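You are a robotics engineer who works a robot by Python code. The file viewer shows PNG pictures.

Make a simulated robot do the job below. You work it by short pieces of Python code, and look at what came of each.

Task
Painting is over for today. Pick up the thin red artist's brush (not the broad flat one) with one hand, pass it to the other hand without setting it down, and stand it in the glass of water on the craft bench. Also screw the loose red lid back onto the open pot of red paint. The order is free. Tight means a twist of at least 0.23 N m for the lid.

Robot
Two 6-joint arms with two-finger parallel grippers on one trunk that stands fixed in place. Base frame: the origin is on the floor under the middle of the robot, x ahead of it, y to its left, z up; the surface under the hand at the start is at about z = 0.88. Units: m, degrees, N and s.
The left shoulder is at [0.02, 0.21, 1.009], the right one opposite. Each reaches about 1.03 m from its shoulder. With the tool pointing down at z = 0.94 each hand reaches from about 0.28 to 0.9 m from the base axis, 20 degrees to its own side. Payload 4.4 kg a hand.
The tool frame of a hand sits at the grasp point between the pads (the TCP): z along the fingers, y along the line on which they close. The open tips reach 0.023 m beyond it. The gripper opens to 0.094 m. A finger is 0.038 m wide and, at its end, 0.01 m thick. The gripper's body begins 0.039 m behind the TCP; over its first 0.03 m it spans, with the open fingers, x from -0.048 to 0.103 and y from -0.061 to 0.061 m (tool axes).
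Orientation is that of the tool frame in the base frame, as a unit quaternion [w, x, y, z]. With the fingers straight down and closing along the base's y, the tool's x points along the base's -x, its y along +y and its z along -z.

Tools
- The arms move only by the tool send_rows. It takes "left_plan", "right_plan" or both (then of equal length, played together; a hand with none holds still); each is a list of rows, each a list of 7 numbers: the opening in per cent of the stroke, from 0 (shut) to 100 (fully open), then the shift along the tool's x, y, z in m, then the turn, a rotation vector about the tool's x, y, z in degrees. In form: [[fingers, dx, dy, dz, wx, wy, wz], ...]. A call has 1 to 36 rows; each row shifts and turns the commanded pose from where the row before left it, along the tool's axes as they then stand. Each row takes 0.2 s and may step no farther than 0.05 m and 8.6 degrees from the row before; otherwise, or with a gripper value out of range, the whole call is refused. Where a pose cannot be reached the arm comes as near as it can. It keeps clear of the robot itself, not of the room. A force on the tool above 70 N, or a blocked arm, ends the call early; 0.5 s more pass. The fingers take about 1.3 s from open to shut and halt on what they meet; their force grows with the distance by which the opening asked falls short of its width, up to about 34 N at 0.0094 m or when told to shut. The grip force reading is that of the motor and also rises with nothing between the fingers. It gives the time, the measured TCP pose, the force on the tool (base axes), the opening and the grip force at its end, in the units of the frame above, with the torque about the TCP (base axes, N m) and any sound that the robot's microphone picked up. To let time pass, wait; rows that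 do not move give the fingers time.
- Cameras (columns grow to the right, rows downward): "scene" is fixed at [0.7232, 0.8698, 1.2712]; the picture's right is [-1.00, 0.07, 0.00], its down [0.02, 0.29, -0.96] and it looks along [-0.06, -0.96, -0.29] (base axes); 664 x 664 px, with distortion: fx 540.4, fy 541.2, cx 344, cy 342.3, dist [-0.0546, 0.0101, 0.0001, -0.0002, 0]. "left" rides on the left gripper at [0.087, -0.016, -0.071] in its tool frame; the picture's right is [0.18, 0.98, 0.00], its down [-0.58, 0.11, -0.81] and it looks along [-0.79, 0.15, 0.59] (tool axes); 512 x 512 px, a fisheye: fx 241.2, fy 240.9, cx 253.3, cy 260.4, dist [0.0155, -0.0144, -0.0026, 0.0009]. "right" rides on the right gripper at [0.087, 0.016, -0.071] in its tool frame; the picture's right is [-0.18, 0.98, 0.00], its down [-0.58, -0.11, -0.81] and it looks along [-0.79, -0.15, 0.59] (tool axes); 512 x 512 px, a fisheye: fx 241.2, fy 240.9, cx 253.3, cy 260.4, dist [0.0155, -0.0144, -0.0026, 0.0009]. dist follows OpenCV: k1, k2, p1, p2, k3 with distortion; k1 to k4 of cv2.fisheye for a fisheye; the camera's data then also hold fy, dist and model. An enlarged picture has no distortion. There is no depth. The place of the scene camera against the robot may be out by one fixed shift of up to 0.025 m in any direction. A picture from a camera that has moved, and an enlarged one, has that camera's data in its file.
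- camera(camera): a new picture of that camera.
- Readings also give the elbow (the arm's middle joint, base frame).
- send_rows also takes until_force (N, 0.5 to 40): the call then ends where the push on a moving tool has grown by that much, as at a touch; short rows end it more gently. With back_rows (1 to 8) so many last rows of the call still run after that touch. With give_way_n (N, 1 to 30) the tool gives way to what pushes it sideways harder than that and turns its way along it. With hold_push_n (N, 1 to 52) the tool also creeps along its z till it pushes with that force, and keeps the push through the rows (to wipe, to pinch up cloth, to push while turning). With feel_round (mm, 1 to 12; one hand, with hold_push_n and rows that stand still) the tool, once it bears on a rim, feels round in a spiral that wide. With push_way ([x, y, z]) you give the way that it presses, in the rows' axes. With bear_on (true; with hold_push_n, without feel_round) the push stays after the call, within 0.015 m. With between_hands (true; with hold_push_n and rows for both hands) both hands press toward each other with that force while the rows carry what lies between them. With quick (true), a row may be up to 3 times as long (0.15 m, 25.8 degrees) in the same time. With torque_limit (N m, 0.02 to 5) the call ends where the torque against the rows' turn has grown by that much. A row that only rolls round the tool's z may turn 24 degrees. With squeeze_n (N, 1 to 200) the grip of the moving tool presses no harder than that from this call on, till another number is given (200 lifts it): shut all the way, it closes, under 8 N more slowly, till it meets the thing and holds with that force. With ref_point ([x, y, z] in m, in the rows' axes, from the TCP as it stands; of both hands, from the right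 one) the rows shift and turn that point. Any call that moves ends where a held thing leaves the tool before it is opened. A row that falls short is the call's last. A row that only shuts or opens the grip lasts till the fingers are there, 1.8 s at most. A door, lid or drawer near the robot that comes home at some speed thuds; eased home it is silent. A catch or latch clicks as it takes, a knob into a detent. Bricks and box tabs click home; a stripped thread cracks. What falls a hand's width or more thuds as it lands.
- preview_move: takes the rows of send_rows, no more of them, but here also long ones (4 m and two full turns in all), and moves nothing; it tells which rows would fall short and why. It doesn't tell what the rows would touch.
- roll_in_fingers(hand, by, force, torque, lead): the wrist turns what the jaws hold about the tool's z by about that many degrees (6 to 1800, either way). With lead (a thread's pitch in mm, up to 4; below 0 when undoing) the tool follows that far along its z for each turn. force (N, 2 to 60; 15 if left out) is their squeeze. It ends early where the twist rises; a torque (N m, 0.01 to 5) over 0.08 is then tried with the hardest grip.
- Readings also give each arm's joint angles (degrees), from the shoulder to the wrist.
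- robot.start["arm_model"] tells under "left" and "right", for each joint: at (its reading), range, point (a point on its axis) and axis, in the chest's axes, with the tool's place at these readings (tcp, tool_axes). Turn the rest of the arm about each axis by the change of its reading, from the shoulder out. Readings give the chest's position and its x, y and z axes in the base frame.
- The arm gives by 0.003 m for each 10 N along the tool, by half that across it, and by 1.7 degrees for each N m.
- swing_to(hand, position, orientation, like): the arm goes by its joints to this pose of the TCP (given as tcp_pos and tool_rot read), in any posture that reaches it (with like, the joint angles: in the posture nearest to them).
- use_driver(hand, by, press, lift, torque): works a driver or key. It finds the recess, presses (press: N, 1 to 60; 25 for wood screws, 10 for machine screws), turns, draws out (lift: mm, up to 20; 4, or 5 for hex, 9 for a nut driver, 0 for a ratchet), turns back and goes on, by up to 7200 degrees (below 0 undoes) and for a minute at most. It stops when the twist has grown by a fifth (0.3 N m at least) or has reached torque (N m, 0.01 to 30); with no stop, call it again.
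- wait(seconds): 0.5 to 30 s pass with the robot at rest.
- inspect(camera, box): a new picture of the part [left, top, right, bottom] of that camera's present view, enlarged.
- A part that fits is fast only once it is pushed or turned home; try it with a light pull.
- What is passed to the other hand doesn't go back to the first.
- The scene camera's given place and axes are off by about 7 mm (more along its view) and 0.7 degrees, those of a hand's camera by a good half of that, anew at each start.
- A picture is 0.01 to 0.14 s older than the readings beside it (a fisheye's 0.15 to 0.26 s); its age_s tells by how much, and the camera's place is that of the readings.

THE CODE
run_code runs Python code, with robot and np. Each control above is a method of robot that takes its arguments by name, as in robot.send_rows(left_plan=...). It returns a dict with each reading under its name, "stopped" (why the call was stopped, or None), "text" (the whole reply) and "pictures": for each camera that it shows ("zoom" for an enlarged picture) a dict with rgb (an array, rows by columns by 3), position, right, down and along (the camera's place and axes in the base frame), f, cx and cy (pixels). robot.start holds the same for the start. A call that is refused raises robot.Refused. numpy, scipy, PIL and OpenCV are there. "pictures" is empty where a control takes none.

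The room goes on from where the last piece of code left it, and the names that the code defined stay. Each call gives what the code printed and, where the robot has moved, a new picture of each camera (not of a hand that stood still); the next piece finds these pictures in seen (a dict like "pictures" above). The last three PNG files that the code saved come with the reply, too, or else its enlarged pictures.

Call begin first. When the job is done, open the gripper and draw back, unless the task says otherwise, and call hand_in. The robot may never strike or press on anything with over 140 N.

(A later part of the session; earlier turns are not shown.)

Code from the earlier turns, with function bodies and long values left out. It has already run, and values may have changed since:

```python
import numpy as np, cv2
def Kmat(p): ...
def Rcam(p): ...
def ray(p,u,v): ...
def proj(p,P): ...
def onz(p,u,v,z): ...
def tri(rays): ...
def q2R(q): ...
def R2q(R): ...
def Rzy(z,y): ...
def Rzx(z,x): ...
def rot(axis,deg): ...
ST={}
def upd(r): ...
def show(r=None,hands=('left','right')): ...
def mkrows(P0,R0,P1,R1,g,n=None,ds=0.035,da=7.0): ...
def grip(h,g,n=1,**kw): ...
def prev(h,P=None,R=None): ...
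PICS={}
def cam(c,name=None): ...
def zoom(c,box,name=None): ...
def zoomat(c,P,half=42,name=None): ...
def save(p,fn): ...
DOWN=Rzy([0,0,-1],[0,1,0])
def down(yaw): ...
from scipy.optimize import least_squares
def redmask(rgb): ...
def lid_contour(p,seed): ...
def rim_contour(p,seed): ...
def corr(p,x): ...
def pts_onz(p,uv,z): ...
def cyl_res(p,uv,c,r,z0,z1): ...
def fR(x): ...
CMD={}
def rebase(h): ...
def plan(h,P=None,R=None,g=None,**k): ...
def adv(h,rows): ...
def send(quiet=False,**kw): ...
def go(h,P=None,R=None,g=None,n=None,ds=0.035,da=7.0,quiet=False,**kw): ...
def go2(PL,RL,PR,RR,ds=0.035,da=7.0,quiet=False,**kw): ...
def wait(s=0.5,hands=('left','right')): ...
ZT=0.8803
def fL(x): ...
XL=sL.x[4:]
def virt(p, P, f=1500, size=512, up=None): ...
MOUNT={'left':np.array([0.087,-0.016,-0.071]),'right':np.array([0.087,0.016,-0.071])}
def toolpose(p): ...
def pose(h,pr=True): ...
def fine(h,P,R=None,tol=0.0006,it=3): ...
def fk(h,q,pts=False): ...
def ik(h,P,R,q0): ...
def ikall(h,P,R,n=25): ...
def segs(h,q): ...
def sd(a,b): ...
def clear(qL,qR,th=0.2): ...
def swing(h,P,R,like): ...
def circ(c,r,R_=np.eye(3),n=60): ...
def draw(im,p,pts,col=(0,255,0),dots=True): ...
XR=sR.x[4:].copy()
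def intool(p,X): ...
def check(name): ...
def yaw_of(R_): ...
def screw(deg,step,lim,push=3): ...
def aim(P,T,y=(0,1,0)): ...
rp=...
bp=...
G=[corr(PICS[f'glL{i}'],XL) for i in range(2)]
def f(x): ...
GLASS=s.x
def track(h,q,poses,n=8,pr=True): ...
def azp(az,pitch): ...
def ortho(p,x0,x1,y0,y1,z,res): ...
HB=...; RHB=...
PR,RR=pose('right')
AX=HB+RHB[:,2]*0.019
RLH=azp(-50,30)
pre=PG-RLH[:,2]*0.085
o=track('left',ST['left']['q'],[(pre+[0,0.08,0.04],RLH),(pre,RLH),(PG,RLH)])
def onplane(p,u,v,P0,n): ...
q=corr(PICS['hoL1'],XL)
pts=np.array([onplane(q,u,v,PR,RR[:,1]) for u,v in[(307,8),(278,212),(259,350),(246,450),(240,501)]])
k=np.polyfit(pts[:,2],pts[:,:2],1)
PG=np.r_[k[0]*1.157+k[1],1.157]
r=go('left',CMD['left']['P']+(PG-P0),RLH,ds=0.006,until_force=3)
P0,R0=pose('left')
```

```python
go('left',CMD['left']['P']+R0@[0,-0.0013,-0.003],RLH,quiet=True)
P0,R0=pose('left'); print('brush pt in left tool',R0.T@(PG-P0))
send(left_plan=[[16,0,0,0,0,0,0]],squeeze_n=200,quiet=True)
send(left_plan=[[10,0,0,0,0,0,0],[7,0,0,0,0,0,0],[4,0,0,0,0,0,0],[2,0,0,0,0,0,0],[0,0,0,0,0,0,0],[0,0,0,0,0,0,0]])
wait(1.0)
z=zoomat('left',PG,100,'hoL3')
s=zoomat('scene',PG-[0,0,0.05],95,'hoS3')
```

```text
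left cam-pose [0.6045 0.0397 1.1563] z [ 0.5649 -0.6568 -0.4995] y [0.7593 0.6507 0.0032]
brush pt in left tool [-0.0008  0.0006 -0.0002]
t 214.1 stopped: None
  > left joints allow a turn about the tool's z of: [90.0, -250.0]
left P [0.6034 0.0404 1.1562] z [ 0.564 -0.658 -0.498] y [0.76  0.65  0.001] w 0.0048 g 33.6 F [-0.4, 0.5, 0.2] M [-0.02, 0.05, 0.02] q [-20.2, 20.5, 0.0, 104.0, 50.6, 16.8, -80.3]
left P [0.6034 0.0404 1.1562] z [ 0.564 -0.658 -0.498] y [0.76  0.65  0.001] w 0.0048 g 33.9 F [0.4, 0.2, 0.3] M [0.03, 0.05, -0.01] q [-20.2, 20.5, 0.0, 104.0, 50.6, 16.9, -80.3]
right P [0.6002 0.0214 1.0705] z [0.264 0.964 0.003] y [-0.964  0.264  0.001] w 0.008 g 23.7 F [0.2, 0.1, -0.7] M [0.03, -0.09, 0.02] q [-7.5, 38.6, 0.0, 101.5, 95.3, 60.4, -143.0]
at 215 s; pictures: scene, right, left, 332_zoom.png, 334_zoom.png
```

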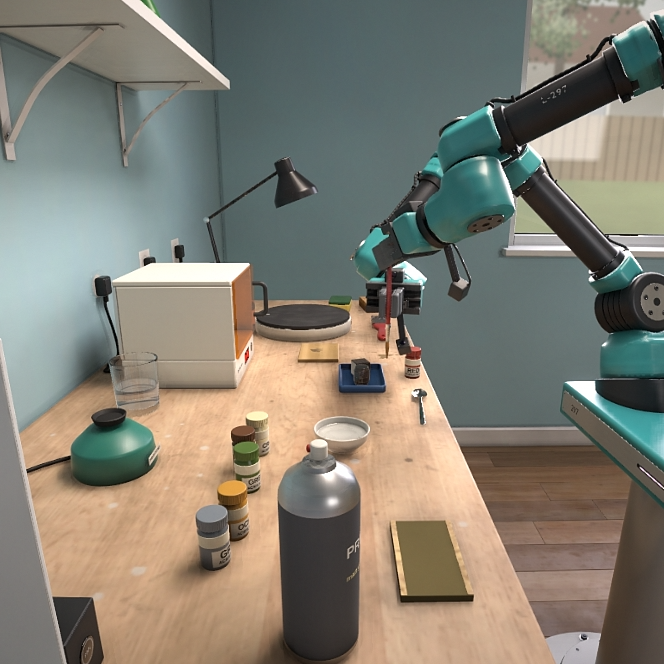

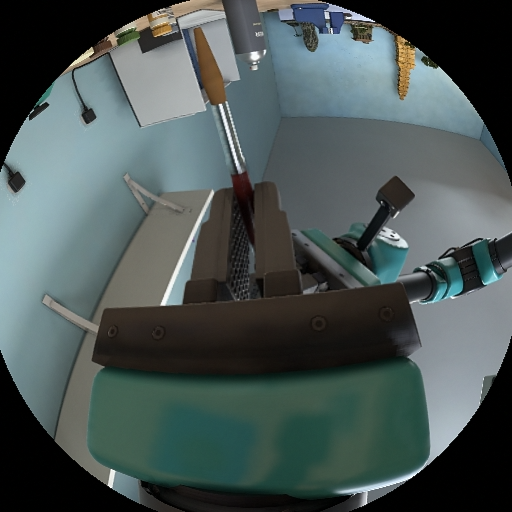

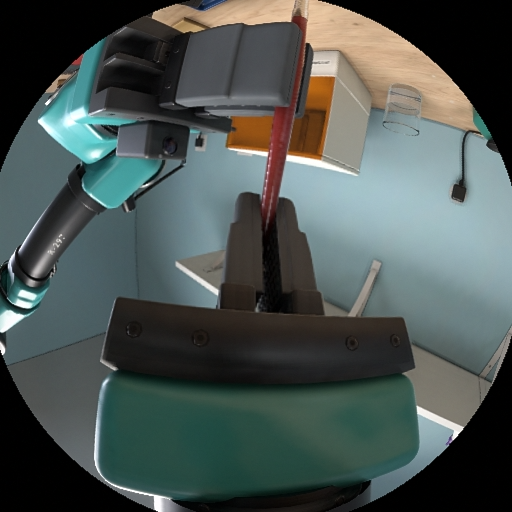

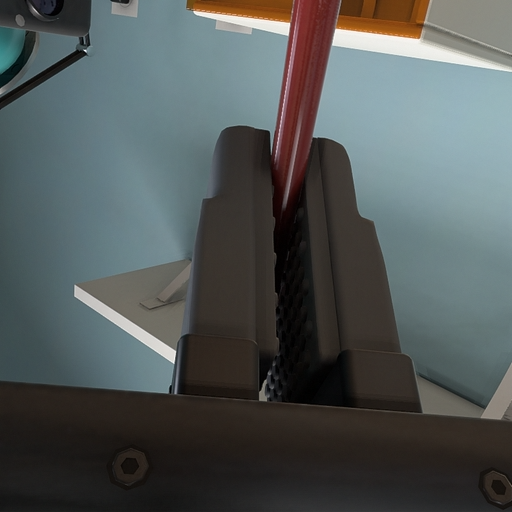

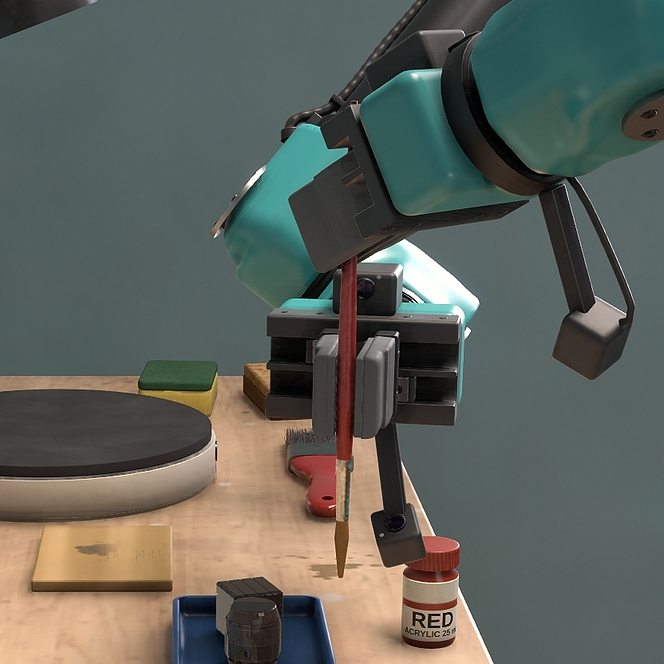

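```python
r=send(right_plan=[[14,0,0,0,0,0,0],[18,0,0,0,0,0,0],[25,0,0,0,0,0,0],[40,0,0,0,0,0,0]])
wait(1.0)
r=go('right',CMD['right']['P']-RHB[:,2]*0.07,ds=0.012)
wait(0.6)
PR,RR=pose('right'); P0,R0=pose('left')
z=zoomat('right',[0.604,0.036,1.04],110,'hoR4')
s=zoomat('scene',PG-[0,0,0.05],95,'hoS4')
```

```text
t 216.7 stopped: None
  > right joints allow a turn about the tool's z of: [310.0, -30.0]
right P [0.6002 0.0214 1.0704] z [0.263 0.965 0.003] y [-0.965  0.263 -0.001] w 0.0379 g 0.0 F [-1.2, -0.4, 0.0] M [0.0, 0.0, 0.0] q [-7.5, 38.7, 0.0, 101.5, 95.3, 60.4, -143.0]
left P [0.6034 0.0404 1.1562] z [ 0.565 -0.657 -0.499] y [0.759 0.651 0.002] w 0.0048 g 33.8 F [0.3, -0.2, 0.7] M [0.04, 0.07, 0.01] q [-20.2, 20.5, 0.0, 104.0, 50.7, 16.8, -80.4]
right P [0.6002 0.0214 1.0705] z [0.264 0.965 0.004] y [-0.965  0.264  0.001] w 0.0379 g 0.1 F [-0.2, -0.7, 0.5] M [0.01, 0.02, 0.0] q [-7.5, 38.7, 0.0, 101.5, 95.3, 60.4, -143.0]
t 219.3 stopped: None
  > right joints allow a turn about the tool's z of: [310.0, -30.0]
right P [ 0.5812 -0.048   1.0695] z [0.263 0.965 0.005] y [-0.965  0.263  0.002] w 0.0379 g 0.0 F [0.3, -0.1, 0.0] M [0.03, 0.01, 0.02] q [-1.2, 34.5, 0.0, 105.5, 90.3, 64.4, -142.5]
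left P [0.6034 0.0404 1.1561] z [ 0.565 -0.657 -0.499] y [0.759 0.651 0.002] w 0.0048 g 34.0 F [0.0, 0.2, -0.1] M [0.01, 0.0, -0.01] q [-20.2, 20.5, 0.0, 104.0, 50.6, 16.8, -80.4]
right P [ 0.5815 -0.0477  1.0697] z [0.264 0.965 0.004] y [-0.965  0.264  0.001] w 0.0379 g 0.1 F [0.2, -0.2, 0.0] M [0.01, 0.03, 0.02] q [-1.2, 34.5, 0.0, 105.4, 90.3, 64.4, -142.5]
right cam-pose [ 0.5791 -0.0482  1.0685] z [0.2617 0.9651 0.0048] y [-0.9651  0.2617  0.0016]
left cam-pose [0.6046 0.0397 1.1563] z [ 0.5652 -0.6566 -0.4994] y [0.7589 0.6512 0.0027]
at 220 s; pictures: scene, right, 343_zoom.png, 345_zoom.png
```

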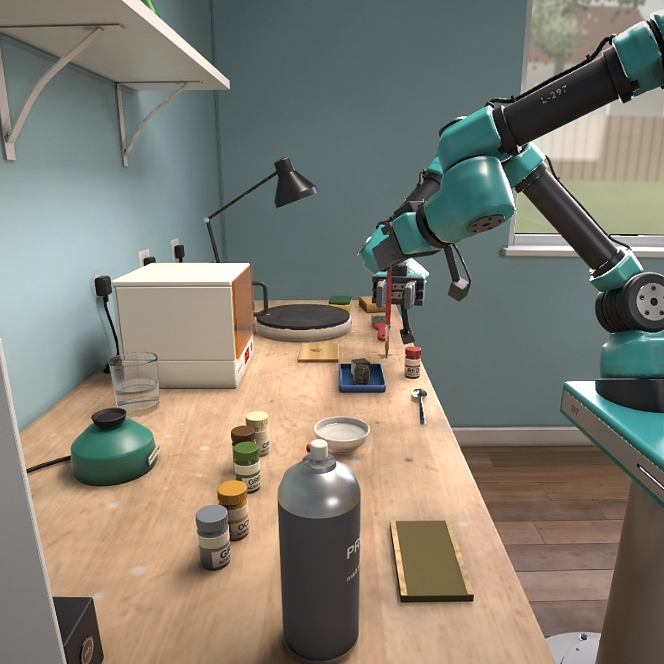

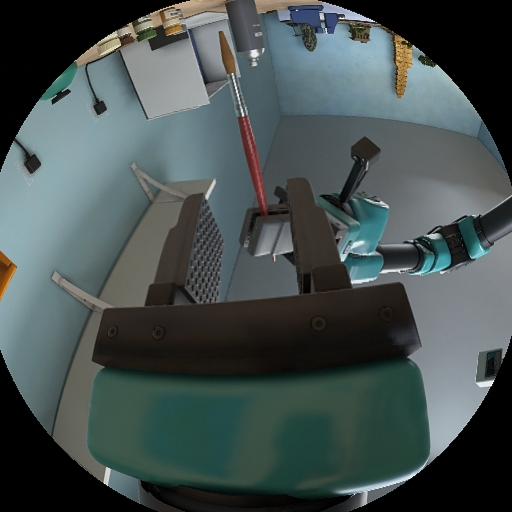

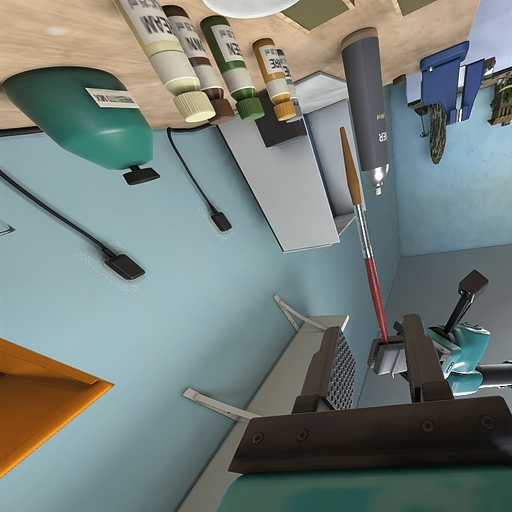

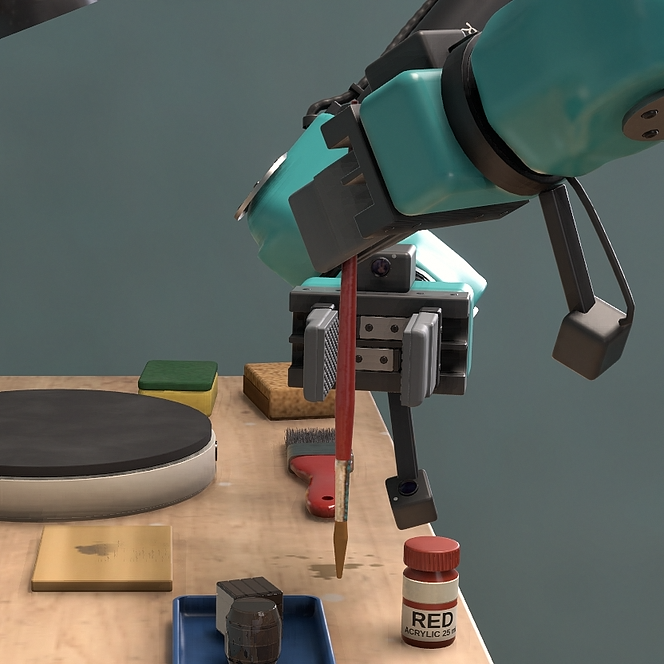

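```python
TIP=R0.T@(np.array([0.6045,0.0355,0.982])-P0); print('tip in tool',TIP,np.degrees(np.arctan2(TIP[0],TIP[2])))
ang=np.degrees(np.arctan2(TIP[0],TIP[2]))
AZ=-32; HZ=np.array([np.cos(np.radians(AZ)),np.sin(np.radians(AZ)),0]); GC=np.array([GLASS[0],GLASS[1],0])
def lp(a,z,lean,side=0):
    R_=azp(AZ,90-ang-lean); tip=GC+HZ*a+np.cross([0,0,1],HZ)*side+[0,0,z]; return tip-R_@TIP,R_
A=(np.array([0.72,0.10,1.19]),azp(-45,15)); B=lp(-0.08,1.02,31); C=lp(-0.004,1.0,31); D=lp(0.020,0.895,32)
o=track('left',ST['left']['q'],[A,B,C,D])
print(D[0]+D[1]@MOUNT['left'],segs('left',o[-1]))
r=go('right',CMD['right']['P']+[-0.01,-0.05,0.02],RHB,ds=0.02,quiet=True)
for W in (A,B,C):
    r=go('left',*W,ds=0.014,da=3,quiet=True)
    if r['stopped']: break
P0,R0=pose('left'); print('tip',P0+R0@TIP)
PV=np.array([0.68,-0.06,1.09]);RV=azp(25,42)
oR=track('right',ST['right']['q'],[(PV,RV)]); print(clear(o[-1],oR[-1],0.25)); prev('right',PV,RV)
```

```text
tip in tool [ 0.1494 -0.0033  0.0897] 59.0192824880471
left [0.72 0.1  1.19] [  -9.   28.    0.   86.   74.   28. -104.] err 0.0 min|q6| 18
left [0.8945 0.0889 1.1694] [  -5.   49.    0.   57.  101.   25. -124.] err 0.0 min|q6| 25
left [0.9589 0.0486 1.1494] [  -9.   62.    0.   35.   80.   21. -100.] err 0.0 min|q6| 21
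left [0.9771 0.0373 1.0428] [  -6.   71.    0.   31.   95.   25. -117.] err 0.0 min|q6| 22
[0.9097 0.0605 0.9546] {'upper': (array([0.0202, 0.2104, 1.0094]), array([0.4742, 0.2065, 1.1288])), 'fore': (array([0.4932, 0.2315, 1.1951]), array([0.8269, 0.1311, 1.0397])), 'hand': (array([0.8269, 0.1311, 1.0397]), array([0.9432, 0.0585, 1.0421])), 'cam': (array([0.9097, 0.0605, 0.9546]), array([0.9097, 0.0605, 0.9546])), 'fing': (array([0.9432, 0.0585, 1.0421]), array([0.9941, 0.0267, 1.0432]))}
left cam-pose [0.9587 0.0516 1.1473] z [ 0.8512 -0.5248 -0.0013] y [0.5248 0.8512 0.0043]
tip [1.0336 0.0024 0.9977]
right [ 0.68 -0.06  1.09] [ -11.   29.    0.  113. -139.    5.  115.] err 7.9 min|q6| 1
{'fore-hand': np.float64(0.247), 'fore-fing': np.float64(0.215), 'hand-fing': np.float64(0.231)}
right hand would fall short: row 9, 10 (row 9: the arm can't take that pose from this posture; short by 0.01 m and 5.0 degrees; another posture of the arm reaches the last pose)
at 228 s; pictures: scene, right, left
```

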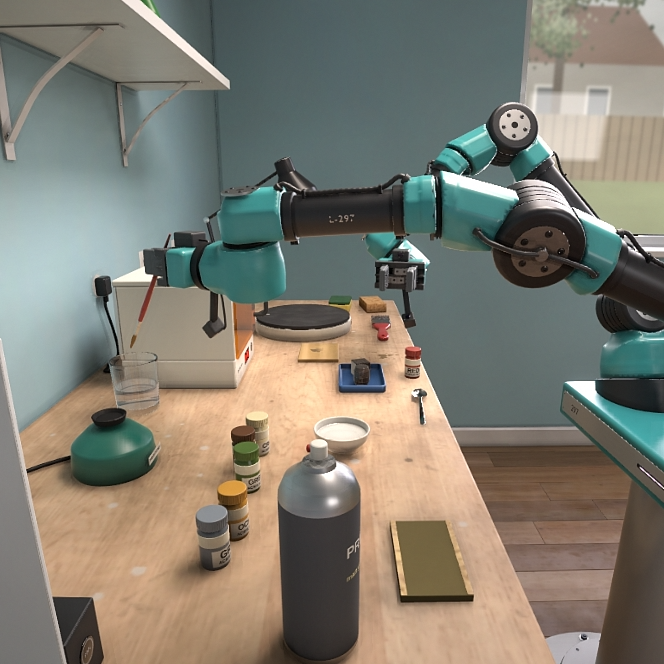

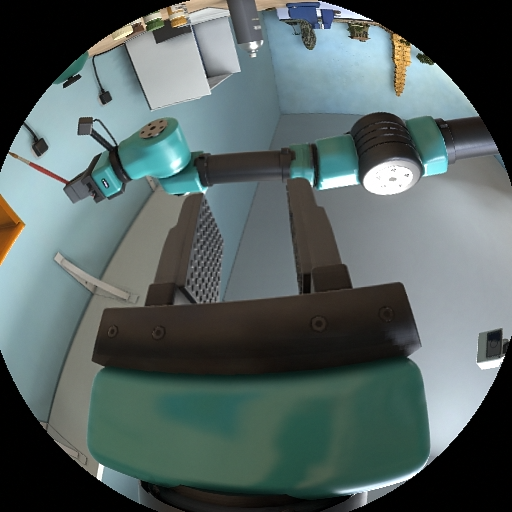

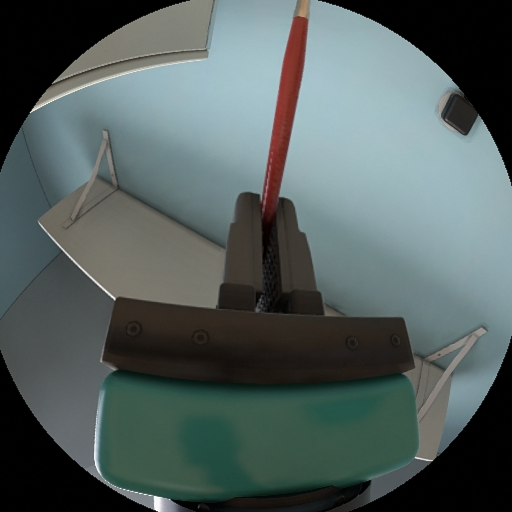

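```python
PV=np.array([0.68,-0.06,1.05]);RV=azp(20,68)
W1=(np.array([0.60,-0.10,1.09]),azp(50,70))
oR=track('right',ST['right']['q'],[W1,(PV,RV)]); print(clear(o[-1],oR[-1],0.25),clear(ST['left']['q'],oR[-1],0.25))
rows=plan('right',*W1,g=100)+mkrows(*W1,PV,RV,100,ds=0.025)
t=robot.preview_move(right_plan=rows)['text']; print(t)
if 'every row' in t:
    send(right_plan=rows)
    wait(0.5,('right',))
    def look(name):
        a=zoomat('right',[1.02,0.0,0.97],62,name+'R'); b=zoom('scene',[75,285,215,425],name+'S')
        ia=a['rgb'].copy(); q=corr(a,XR); draw(ia,q,circ([GLASS[0],GLASS[1],GLASS[3]],GLASS[2])); P0,R0=pose('left'); T=P0+R0@TIP; print('tip',T,'along',(T-GC)@HZ,'side',(T-GC)@np.cross([0,0,1],HZ)); draw(ia,q,[T],(255,0,255))
        save(np.hstack([cv2.resize(ia[::-1,::-1],(664,664),interpolation=cv2.INTER_CUBIC),b['rgb']]),'m.png')
    look('g1')
```

```text
right [ 0.6  -0.1   1.09] [-22.  25.   0. 105. -14.  40. -21.] err 0.0 min|q6| 31
right [ 0.68 -0.06  1.05] [-23.  36.   0. 100. -34.  34.  26.] err 0.0 min|q6| 34
{'fore-hand': np.float64(0.234), 'fore-fing': np.float64(0.224), 'hand-fing': np.float64(0.235)} {'cam-fing': np.float64(0.246)}
every row is in reach
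t 231.7 stopped: None
  > right joints allow a turn about the tool's z of: [140.0, -200.0]
right P [ 0.6776 -0.0588  1.0494] z [ 0.352  0.123 -0.928] y [-0.33   0.944  0.001] w 0.0936 g 0.0 F [0.0, 0.3, -0.6] M [-0.01, -0.01, -0.01] q [-23.0, 35.6, 0.0, 100.0, -34.8, 34.4, 27.3]
right P [ 0.6775 -0.0588  1.0497] z [ 0.353  0.125 -0.927] y [-0.335  0.942 -0.001] w 0.0936 g 0.0 F [-0.7, 0.8, 0.3] M [-0.02, 0.0, 0.01] q [-23.0, 35.5, 0.0, 100.1, -34.9, 34.3, 27.3]
left cam-pose [0.9585 0.0514 1.1471] z [ 0.8509 -0.5253 -0.0016] y [0.5253 0.8509 0.0043]
tip [1.0333 0.0022 0.9975] along -0.0061127287622476465 side 0.0033107569213782478
at 232 s; pictures: scene, right, left, m.png
```

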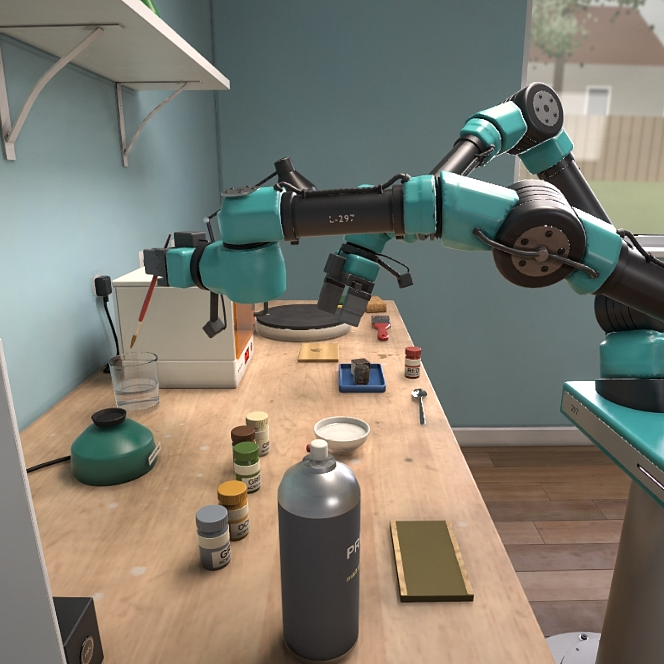

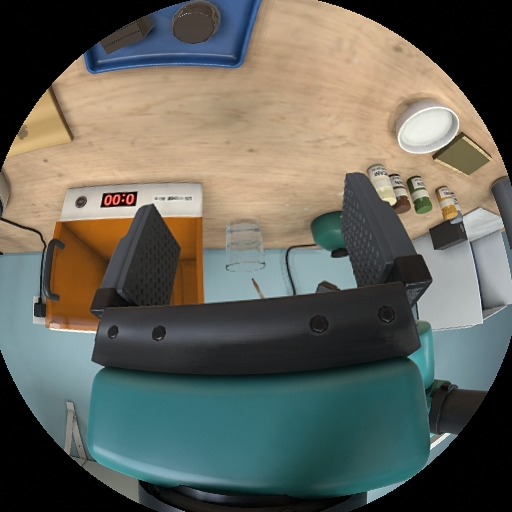

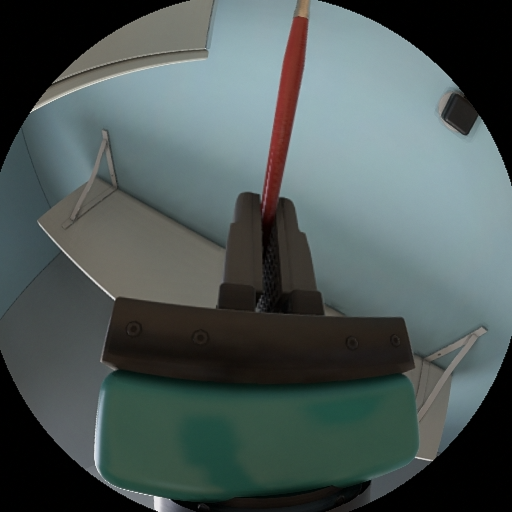

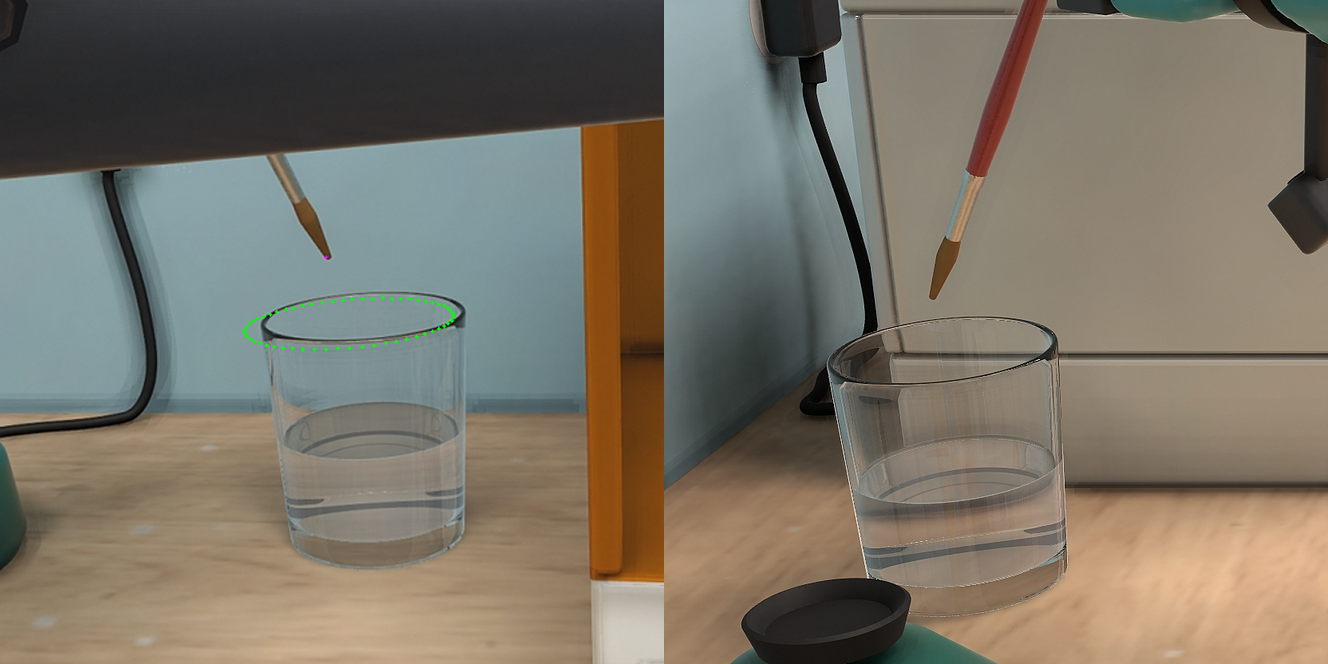

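```python
fl=lambda a:511.0-np.array(a,float)*512/664
qR_=corr(PICS['g1R'],XR); P0,R0=pose('left',False); T=P0+R0@TIP
qS=dict(PICS['g1S']); d=np.array([932-664,298.])-proj(qS,T)[0]; print('scene offset px',d); qS['cx']+=d[0]; qS['cy']+=d[1]
rR=fl([(261,325),(300,301),(390,291),(440,296),(466,310),(440,328),(380,338),(320,342),(275,337)]); bR=fl([(292,545),(320,562),(370,568),(420,561),(462,537)])
rS=np.array([(828,364),(870,331),(950,317),(1020,320),(1058,341),(1030,364),(960,380),(900,385),(850,380)],float)-[664,0]; bS=np.array([(930,616),(990,612),(1040,597),(1067,572)],float)-[664,0]
def imres(p,uv,c,r):
    e=proj(p,circ(c,r,n=1500)); dist=np.linalg.norm(np.array(c)-p['position'])
    return np.linalg.norm(uv[:,None]-e[None],axis=2).min(1)/p['f']*dist*1000
def f(x):
    c1=[x[0],x[1],x[3]];c0=[x[0],x[1],ZT]
    return np.concatenate([0.5*imres(G[i],rp[i],c1,x[2]) for i in range(2)]+[0.5*imres(G[i],bp[i],c0,x[4]) for i in range(2)]+[imres(qR_,rR,c1,x[2]),imres(qR_,bR,c0,x[4]),imres(qS,rS,c1,x[2]),imres(qS,bS,c0,x[4])])
s=least_squares(f,GLASS+[0,-0.004,0,0.001,0],diff_step=None,x_scale=0.001,jac='3-point'); print(s.x,s.fun.round(1))
```

```text
scene offset px [ 36.5546 -23.5759]
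[ 1.0353 -0.0076  0.0397  0.9735  0.0328] [2.4 0.4 0.9 1.6 2.9 0.8 0.2 0.5 1.6 2.7 0.9 1.7 2.3 3.8 0.8 1.  1.4 1.  0.4 0.4 2.  3.3 1.1 0.1 0.9 2.4 3.2 2.6 0.5 0.7 0.4 2.3 1.1 0.2 0.1 0.4 0.9 2.7 2.6 1.8 2.5 1.5 1.7 1.1 0.2 0.5 1.  2.2 2.2
 2.3 4.6 3.9 2.8 1. ]
at 232 s; pictures: none, as the robot has not moved
```

```python
GLASS=s.x.copy(); GC=np.array([1.035,-0.0085,0])
off=CMD['left']['P']-P0; print(off)
for W in (lp(-0.002,0.985,31),lp(0.004,0.955,31),lp(0.014,0.915,32)):
    r=go('left',W[0]+off*0.7,W[1],ds=0.005,until_force=2.5,quiet=True)
    if r['stopped']: break
wait(0.5,('left',))
look('g2')
```

```text
[ 0.0004 -0.0028  0.0023]
left P [0.9705 0.0374 1.0616] z [ 0.85  -0.526  0.011] y [0.526 0.85  0.002] w 0.0048 g 34.3 F [-0.5, 0.7, -0.3] M [0.03, 0.02, -0.04] q [-6.1, 68.8, 0.0, 34.0, 94.6, 24.0, -116.7]
left cam-pose [0.9703 0.0398 1.0627] z [ 0.85   -0.5266  0.0119] y [0.5266 0.8501 0.0008]
tip [ 1.0464 -0.0111  0.9143] along 0.0110000244073017 side 0.0038415834730294684
at 238 s; pictures: scene, left, m.png
```

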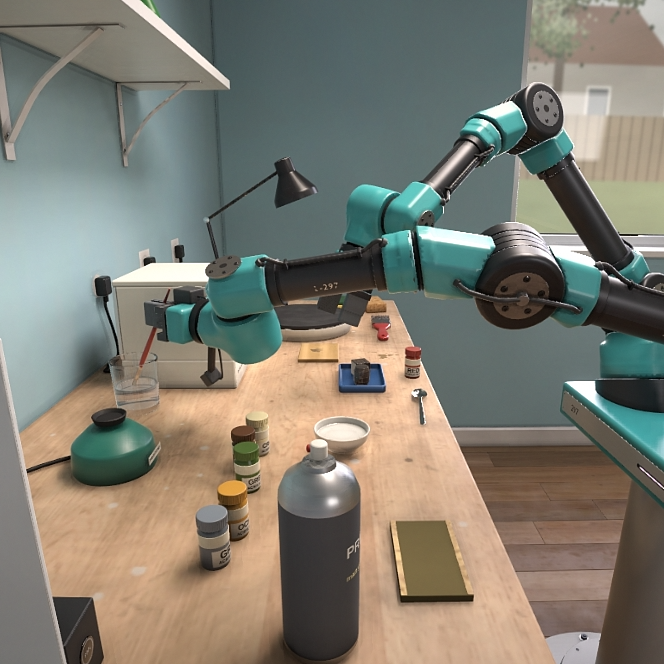

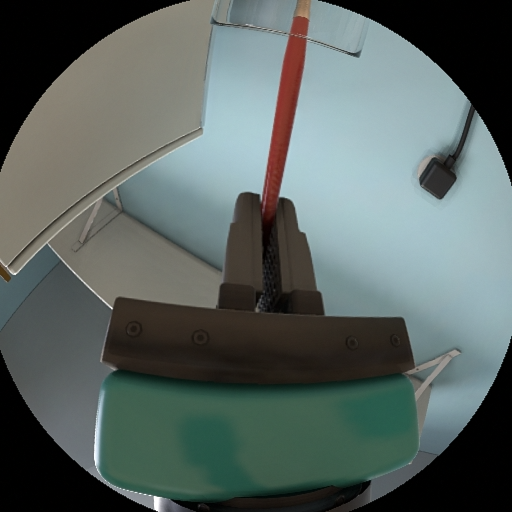

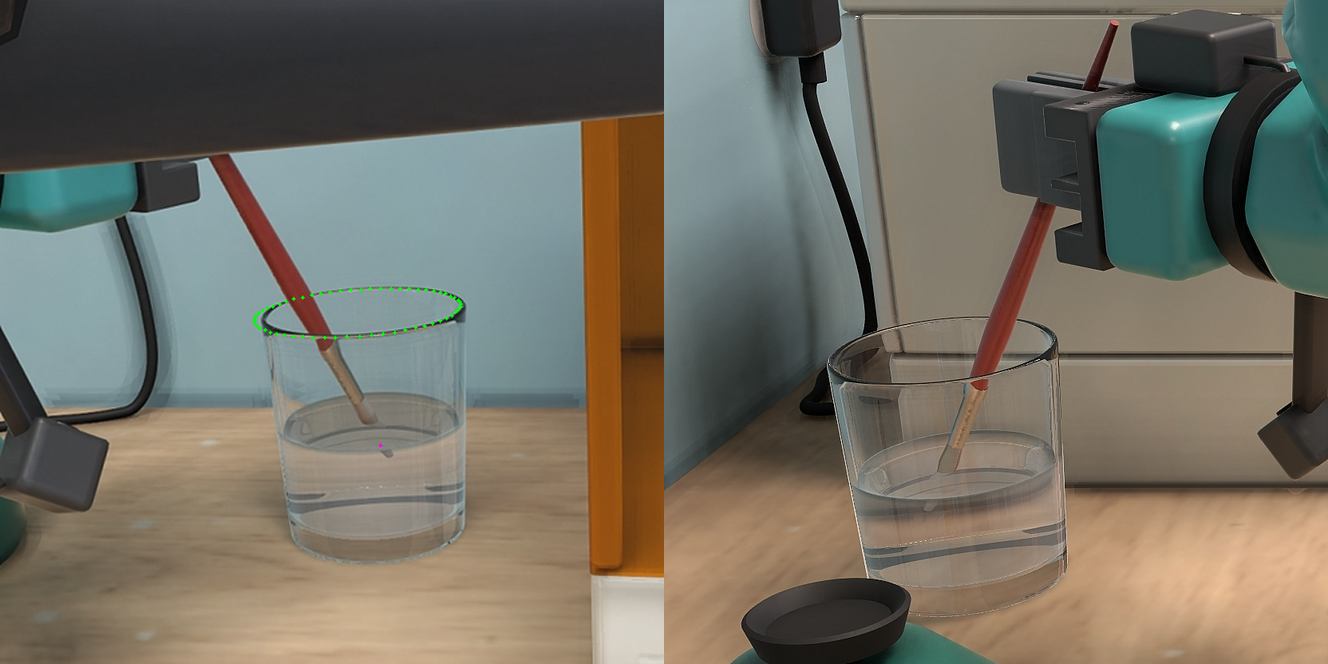

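```python
def brushpix():
    p=cam('left'); a=p['rgb'].astype(float); red=(a[...,0]>1.7*a[...,1])&(a[...,0]>60)
    out=[]
    for v in (60,100,150):
        k=np.where(red[v,250:330])[0]; out.append((250+k.mean(),len(k)) if len(k) else None)
    col=red[:60,285:315].sum(1); top=int(np.argmax(col>5))
    P0,R0=toolpose(p); T=P0+R0@TIP
    print('tip',T,'a',round((T-GC)@HZ,4),'side',round((T-GC)@np.cross([0,0,1],HZ),4),[(round(x[0],1),x[1]) for x in out if x],'red starts',top,'F',ST['left']['F'],'M',ST['left']['M'])
    return T
brushpix()
W=lp(0.021,0.902,32,side=-0.002)
r=go('left',W[0]+off*0.7,W[1],ds=0.003,until_force=2.0,quiet=True); upd(robot.wait(seconds=0.6)); T=brushpix()
for i in range(6):
    if r['stopped'] or T[2]<0.8915: break
    r=go('left',CMD['left']['P']+[0,0,-0.002],ds=0.001,until_force=1.5,quiet=True); upd(robot.wait(seconds=0.8)); T=brushpix()
look('g3')
```

```text
tip [ 1.0464 -0.0111  0.9143] a 0.011 side 0.0038 [(np.float64(293.5), 20), (np.float64(286.5), 18), (np.float64(278.0), 17)] red starts 17 F [-0.5, 0.7, -0.3] M [0.03, 0.02, -0.04]
tip [ 1.0506 -0.0178  0.9012] a 0.0182 side 0.0003 [(np.float64(293.5), 20), (np.float64(287.0), 19), (np.float64(278.0), 17)] red starts 17 F [0.0, -0.6, -0.5] M [-0.01, 0.01, -0.01]
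tip [ 1.051  -0.0189  0.9005] a 0.0191 side -0.0004 [(np.float64(293.5), 20), (np.float64(286.5), 18), (np.float64(278.0), 17)] red starts 17 F [-1.0, -0.2, 0.5] M [0.01, -0.02, 0.01]
tip [ 1.0496 -0.0179  0.8986] a 0.0173 side -0.0002 [(np.float64(293.5), 20), (np.float64(287.0), 19), (np.float64(278.0), 17)] red starts 17 F [0.6, -0.3, -0.1] M [-0.05, -0.01, -0.02]
tip [ 1.05   -0.0177  0.8964] a 0.0176 side 0.0002 [(np.float64(293.5), 20), (np.float64(286.5), 18), (np.float64(278.0), 17)] red starts 17 F [0.7, 0.5, -1.3] M [0.01, 0.0, -0.02]
rebase left cmd was [0.9754 0.0284 1.0434]
t 246.5 stopped: stopped in row 3 (left hand): the force on the tool changed by as much as was asked; the commanded pose now lies on the row's line, as far along as the tool got
  > left joints allow a turn about the tool's z of: [50.0, -290.0]
  > stopped in row 3 (left hand): the force on the tool changed by as much as was asked; the commanded pose now lies on the row's line, as far along as the tool got
left P [0.9761 0.0307 1.0427] z [ 0.849 -0.528  0.014] y [0.528 0.849 0.001] w 0.0048 g 33.3 F [-0.4, 0.0, -0.4] M [-0.05, -0.03, 0.02] q [-5.9, 71.2, 0.0, 31.8, 95.4, 24.2, -117.6]
tip [ 1.0516 -0.0176  0.8955] a 0.0188 side 0.0011 [(np.float64(293.5), 20), (np.float64(286.5), 18), (np.float64(278.0), 17)] red starts 18 F [-1.1, 0.5, 0.8] M [-0.03, -0.02, 0.0]
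left cam-pose [0.975  0.0331 1.0437] z [ 0.8512 -0.5247  0.0137] y [0.5248 0.8512 0.0019]
tip [ 1.0516 -0.0176  0.8955] along 0.018837800966275856 side 0.0010910594302586292
at 247 s; pictures: scene, left, m.png
```

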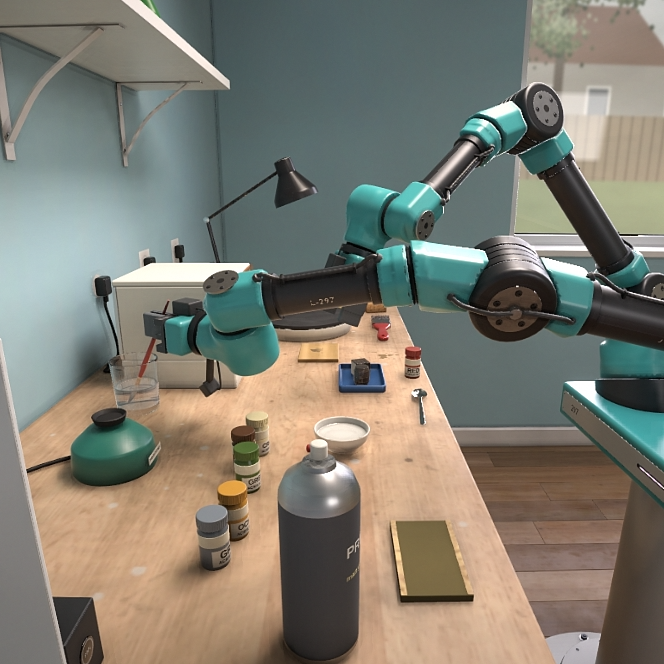

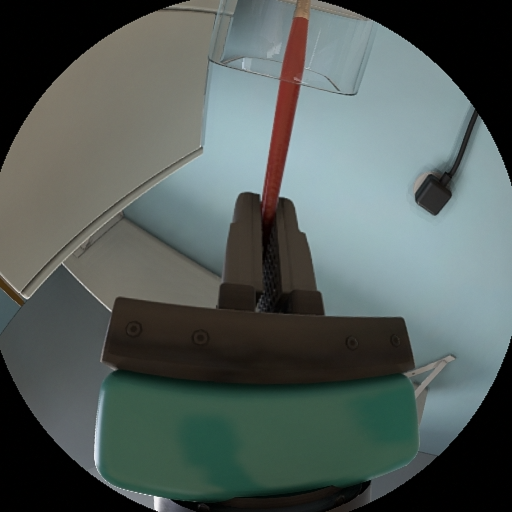

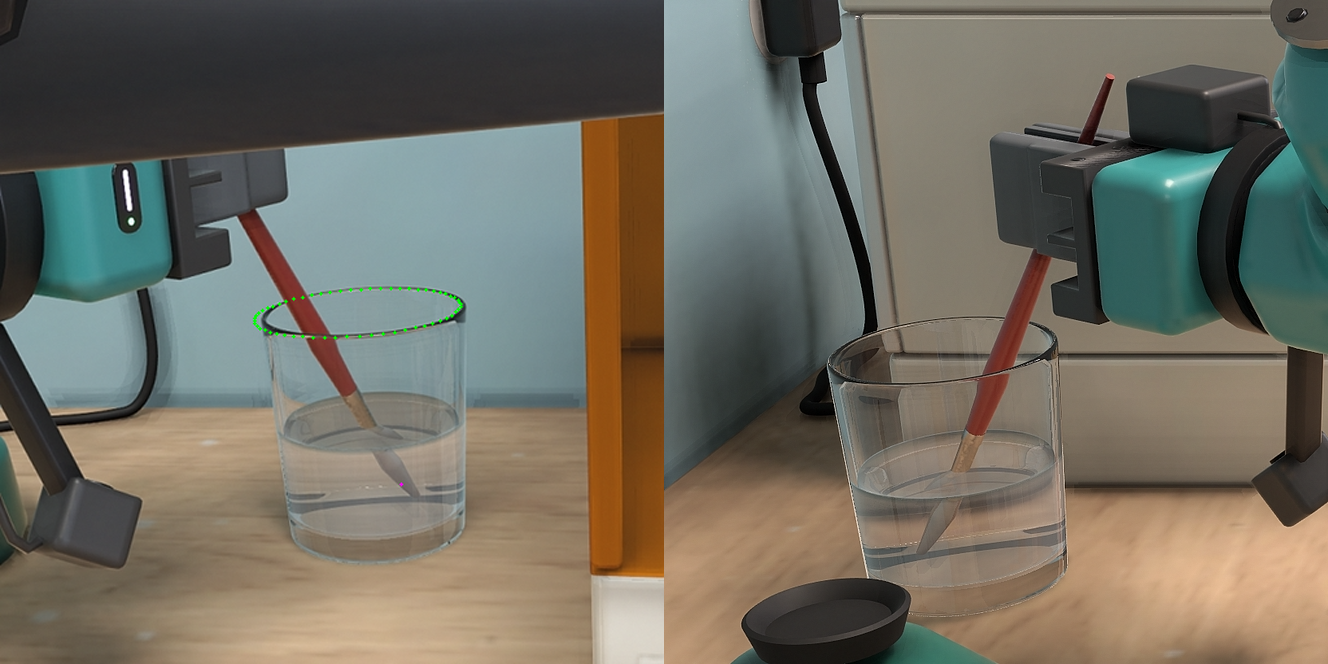

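```python
r=send(left_plan=[[4,0,0,0,0,0,0],[6,0,0,0,0,0,0],[8,0,0,0,0,0,0],[10,0,0,0,0,0,0],[12,0,0,0,0,0,0],[12,0,0,0,0,0,0]])
r=wait(1.5,('left',)); print([l for l in r['text'].split('\n') if not l.startswith(('left_','right_','chest'))])
look('g4')
```

```text
t 248.7 stopped: None
  > left joints allow a turn about the tool's z of: [50.0, -290.0]
left P [0.976  0.0307 1.0428] z [ 0.851 -0.525  0.013] y [0.525 0.851 0.001] w 0.0108 g 0.1 F [0.0, 0.1, -0.3] M [0.01, 0.01, 0.0] q [-6.0, 71.2, 0.0, 31.9, 95.4, 24.2, -117.6]
left P [0.976  0.0307 1.0428] z [ 0.849 -0.528  0.012] y [0.528 0.849 0.   ] w 0.0108 g 0.0 F [0.1, -0.4, 0.8] M [0.02, -0.02, 0.02] q [-6.0, 71.2, 0.0, 31.9, 95.4, 24.2, -117.6]
['time_s: 250.2']
left cam-pose [0.975  0.0331 1.0437] z [ 0.8511 -0.5248  0.0137] y [0.5248 0.8512 0.002 ]
tip [ 1.0516 -0.0176  0.8955] along 0.01883690973412951 side 0.0010914518940676144
at 250 s; pictures: scene, left, m.png
```

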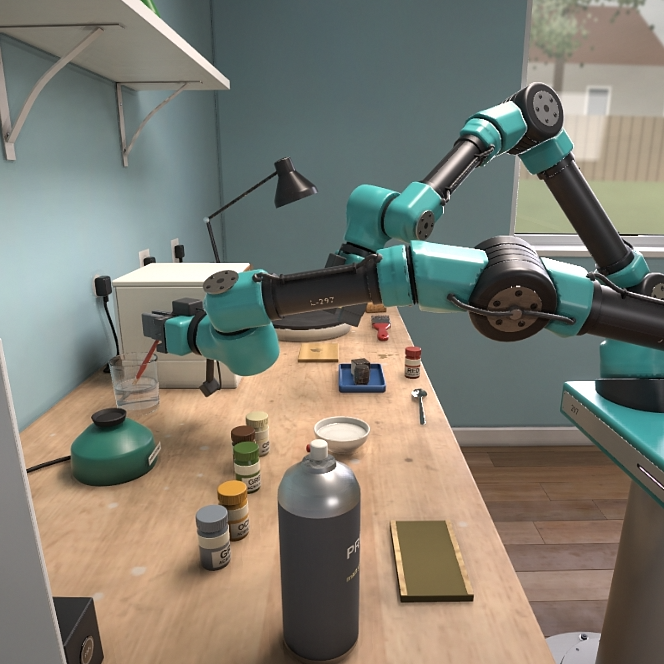

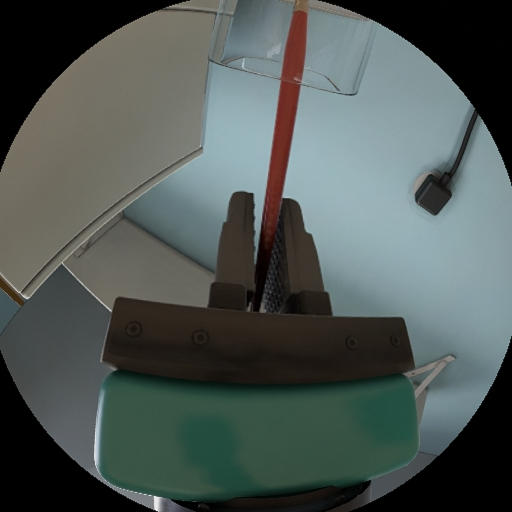

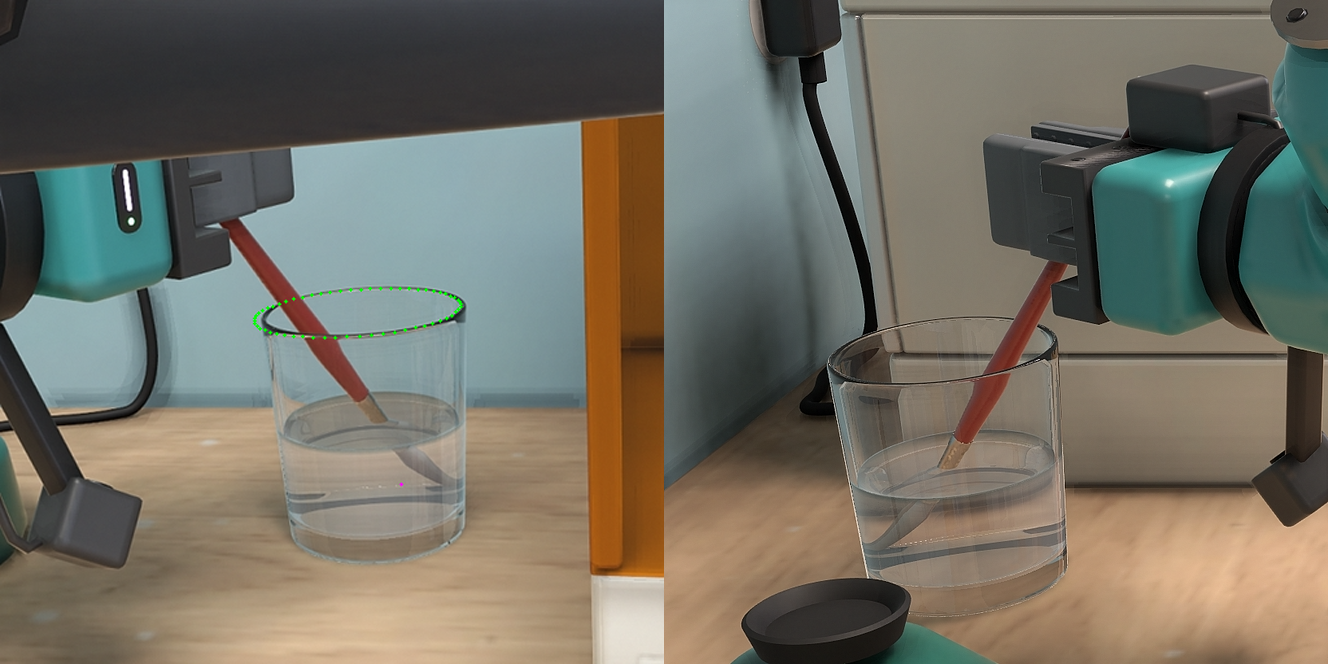

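```python
send(left_plan=[[16,0,0,0,0,0,0],[20,0,0,0,0,0,0],[20,0,0,0,0,0,0]],quiet=True)
go('left',CMD['left']['P']-HZ*0.012,ds=0.001,quiet=True)
wait(2.0,('left',))
look('g5')
```

```text
left P [0.965  0.0384 1.0423] z [ 0.849 -0.528  0.014] y [0.528 0.849 0.001] w 0.019 g 0.1 F [-0.3, 0.0, 1.2] M [0.0, -0.02, -0.07] q [-5.1, 68.8, 0.0, 37.1, 101.0, 25.4, -124.0]
left cam-pose [0.9649 0.0395 1.0431] z [ 0.8505 -0.5259  0.013 ] y [0.5259 0.8506 0.0019]
tip [ 1.0413 -0.0112  0.8949] along 0.006803834824921766 side 0.0010401981371694928
at 256 s; pictures: scene, left, m.png
```

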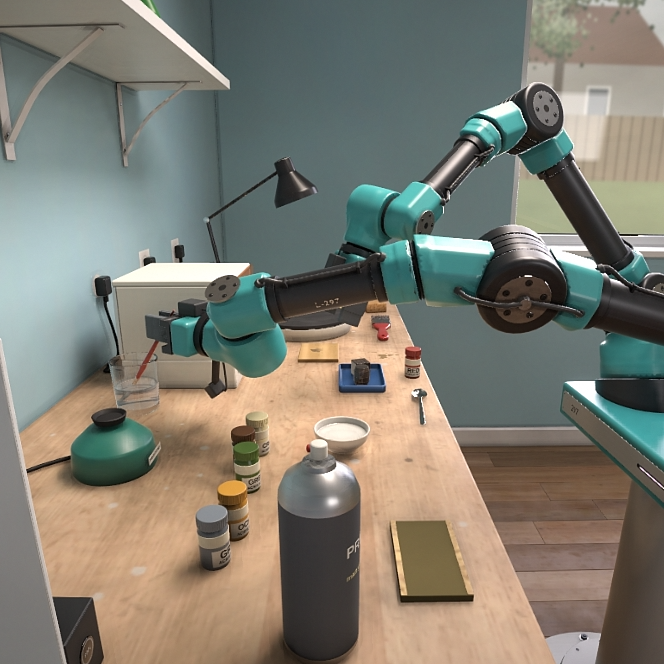

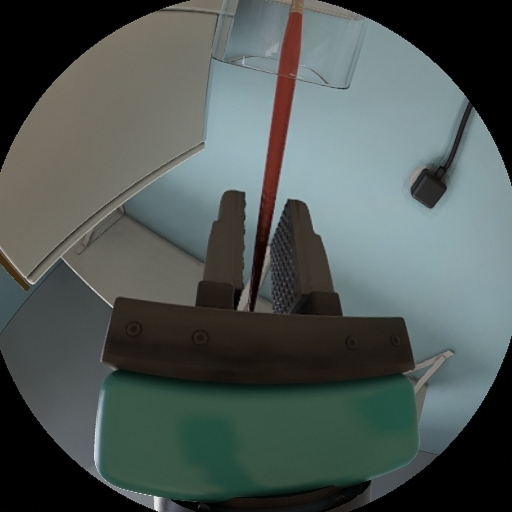

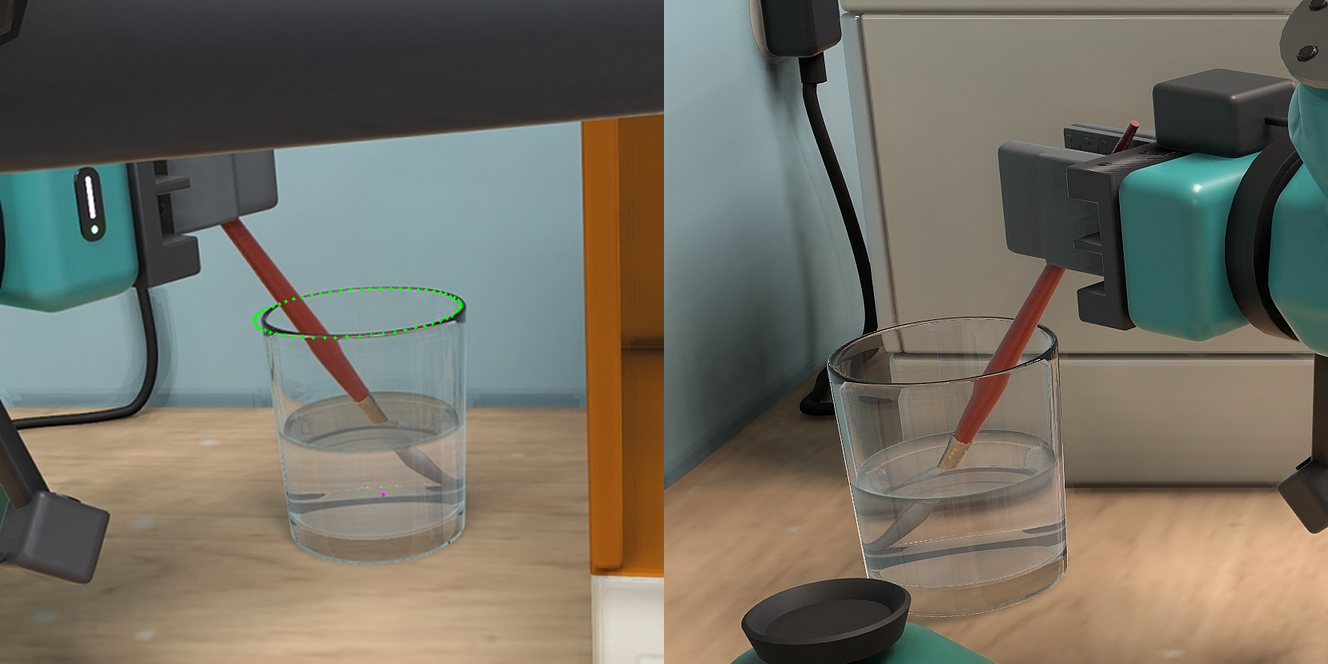

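```python
send(left_plan=[[60,0,0,0,0,0,0]],quiet=True)
go('left',CMD['left']['P']-HZ*0.03+[0,0,0.01],ds=0.005,quiet=True)
go('left',CMD['left']['P']-HZ*0.045+[0,0,0.05],ds=0.01,quiet=True)
W1=(np.array([0.78,0.16,1.20]),azp(-40,35)); W2=(np.array([0.60,0.24,1.24]),DOWN)
o=track('left',ST['left']['q'],[W1,W2]); print(clear(o[-1],ST['right']['q'],0.25))
go('left',*W1,g=100,ds=0.02,da=5)
wait(1.0,('left',))
a=zoomat('left',[1.0,0.02,0.98],75,'fL')
look('g6')
```

```text
left [0.78 0.16 1.2 ] [-11.  33.   0.  73.  19.  32. -48.] err 0.0 min|q6| 21
left [0.6  0.24 1.24] [-17.  22.   0.  82. -19.  83.  21.] err 0.0 min|q6| 34
{}
t 262.8 stopped: None
  > left joints allow a turn about the tool's z of: [120.0, -220.0]
left P [0.7774 0.1598 1.1993] z [ 0.632 -0.523 -0.571] y [0.639 0.769 0.003] w 0.094 g 0.1 F [-0.4, 0.2, -0.6] M [-0.04, 0.0, -0.02] q [-11.2, 32.4, 0.0, 73.8, 18.6, 31.8, -48.4]
left P [0.7777 0.1599 1.1992] z [ 0.632 -0.523 -0.571] y [0.639 0.769 0.003] w 0.094 g 0.0 F [0.1, 0.6, 0.5] M [-0.01, 0.03, 0.01] q [-11.2, 32.4, 0.0, 73.8, 18.6, 31.7, -48.5]
left cam-pose [0.7772 0.1619 1.1995] z [ 0.6333 -0.5234 -0.5701] y [0.6387 0.7695 0.003 ]
tip [0.7666 0.1671 1.0256] along -0.32067332207462285 side 0.006710808452659388
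at 264 s; pictures: scene, left, m.png
```

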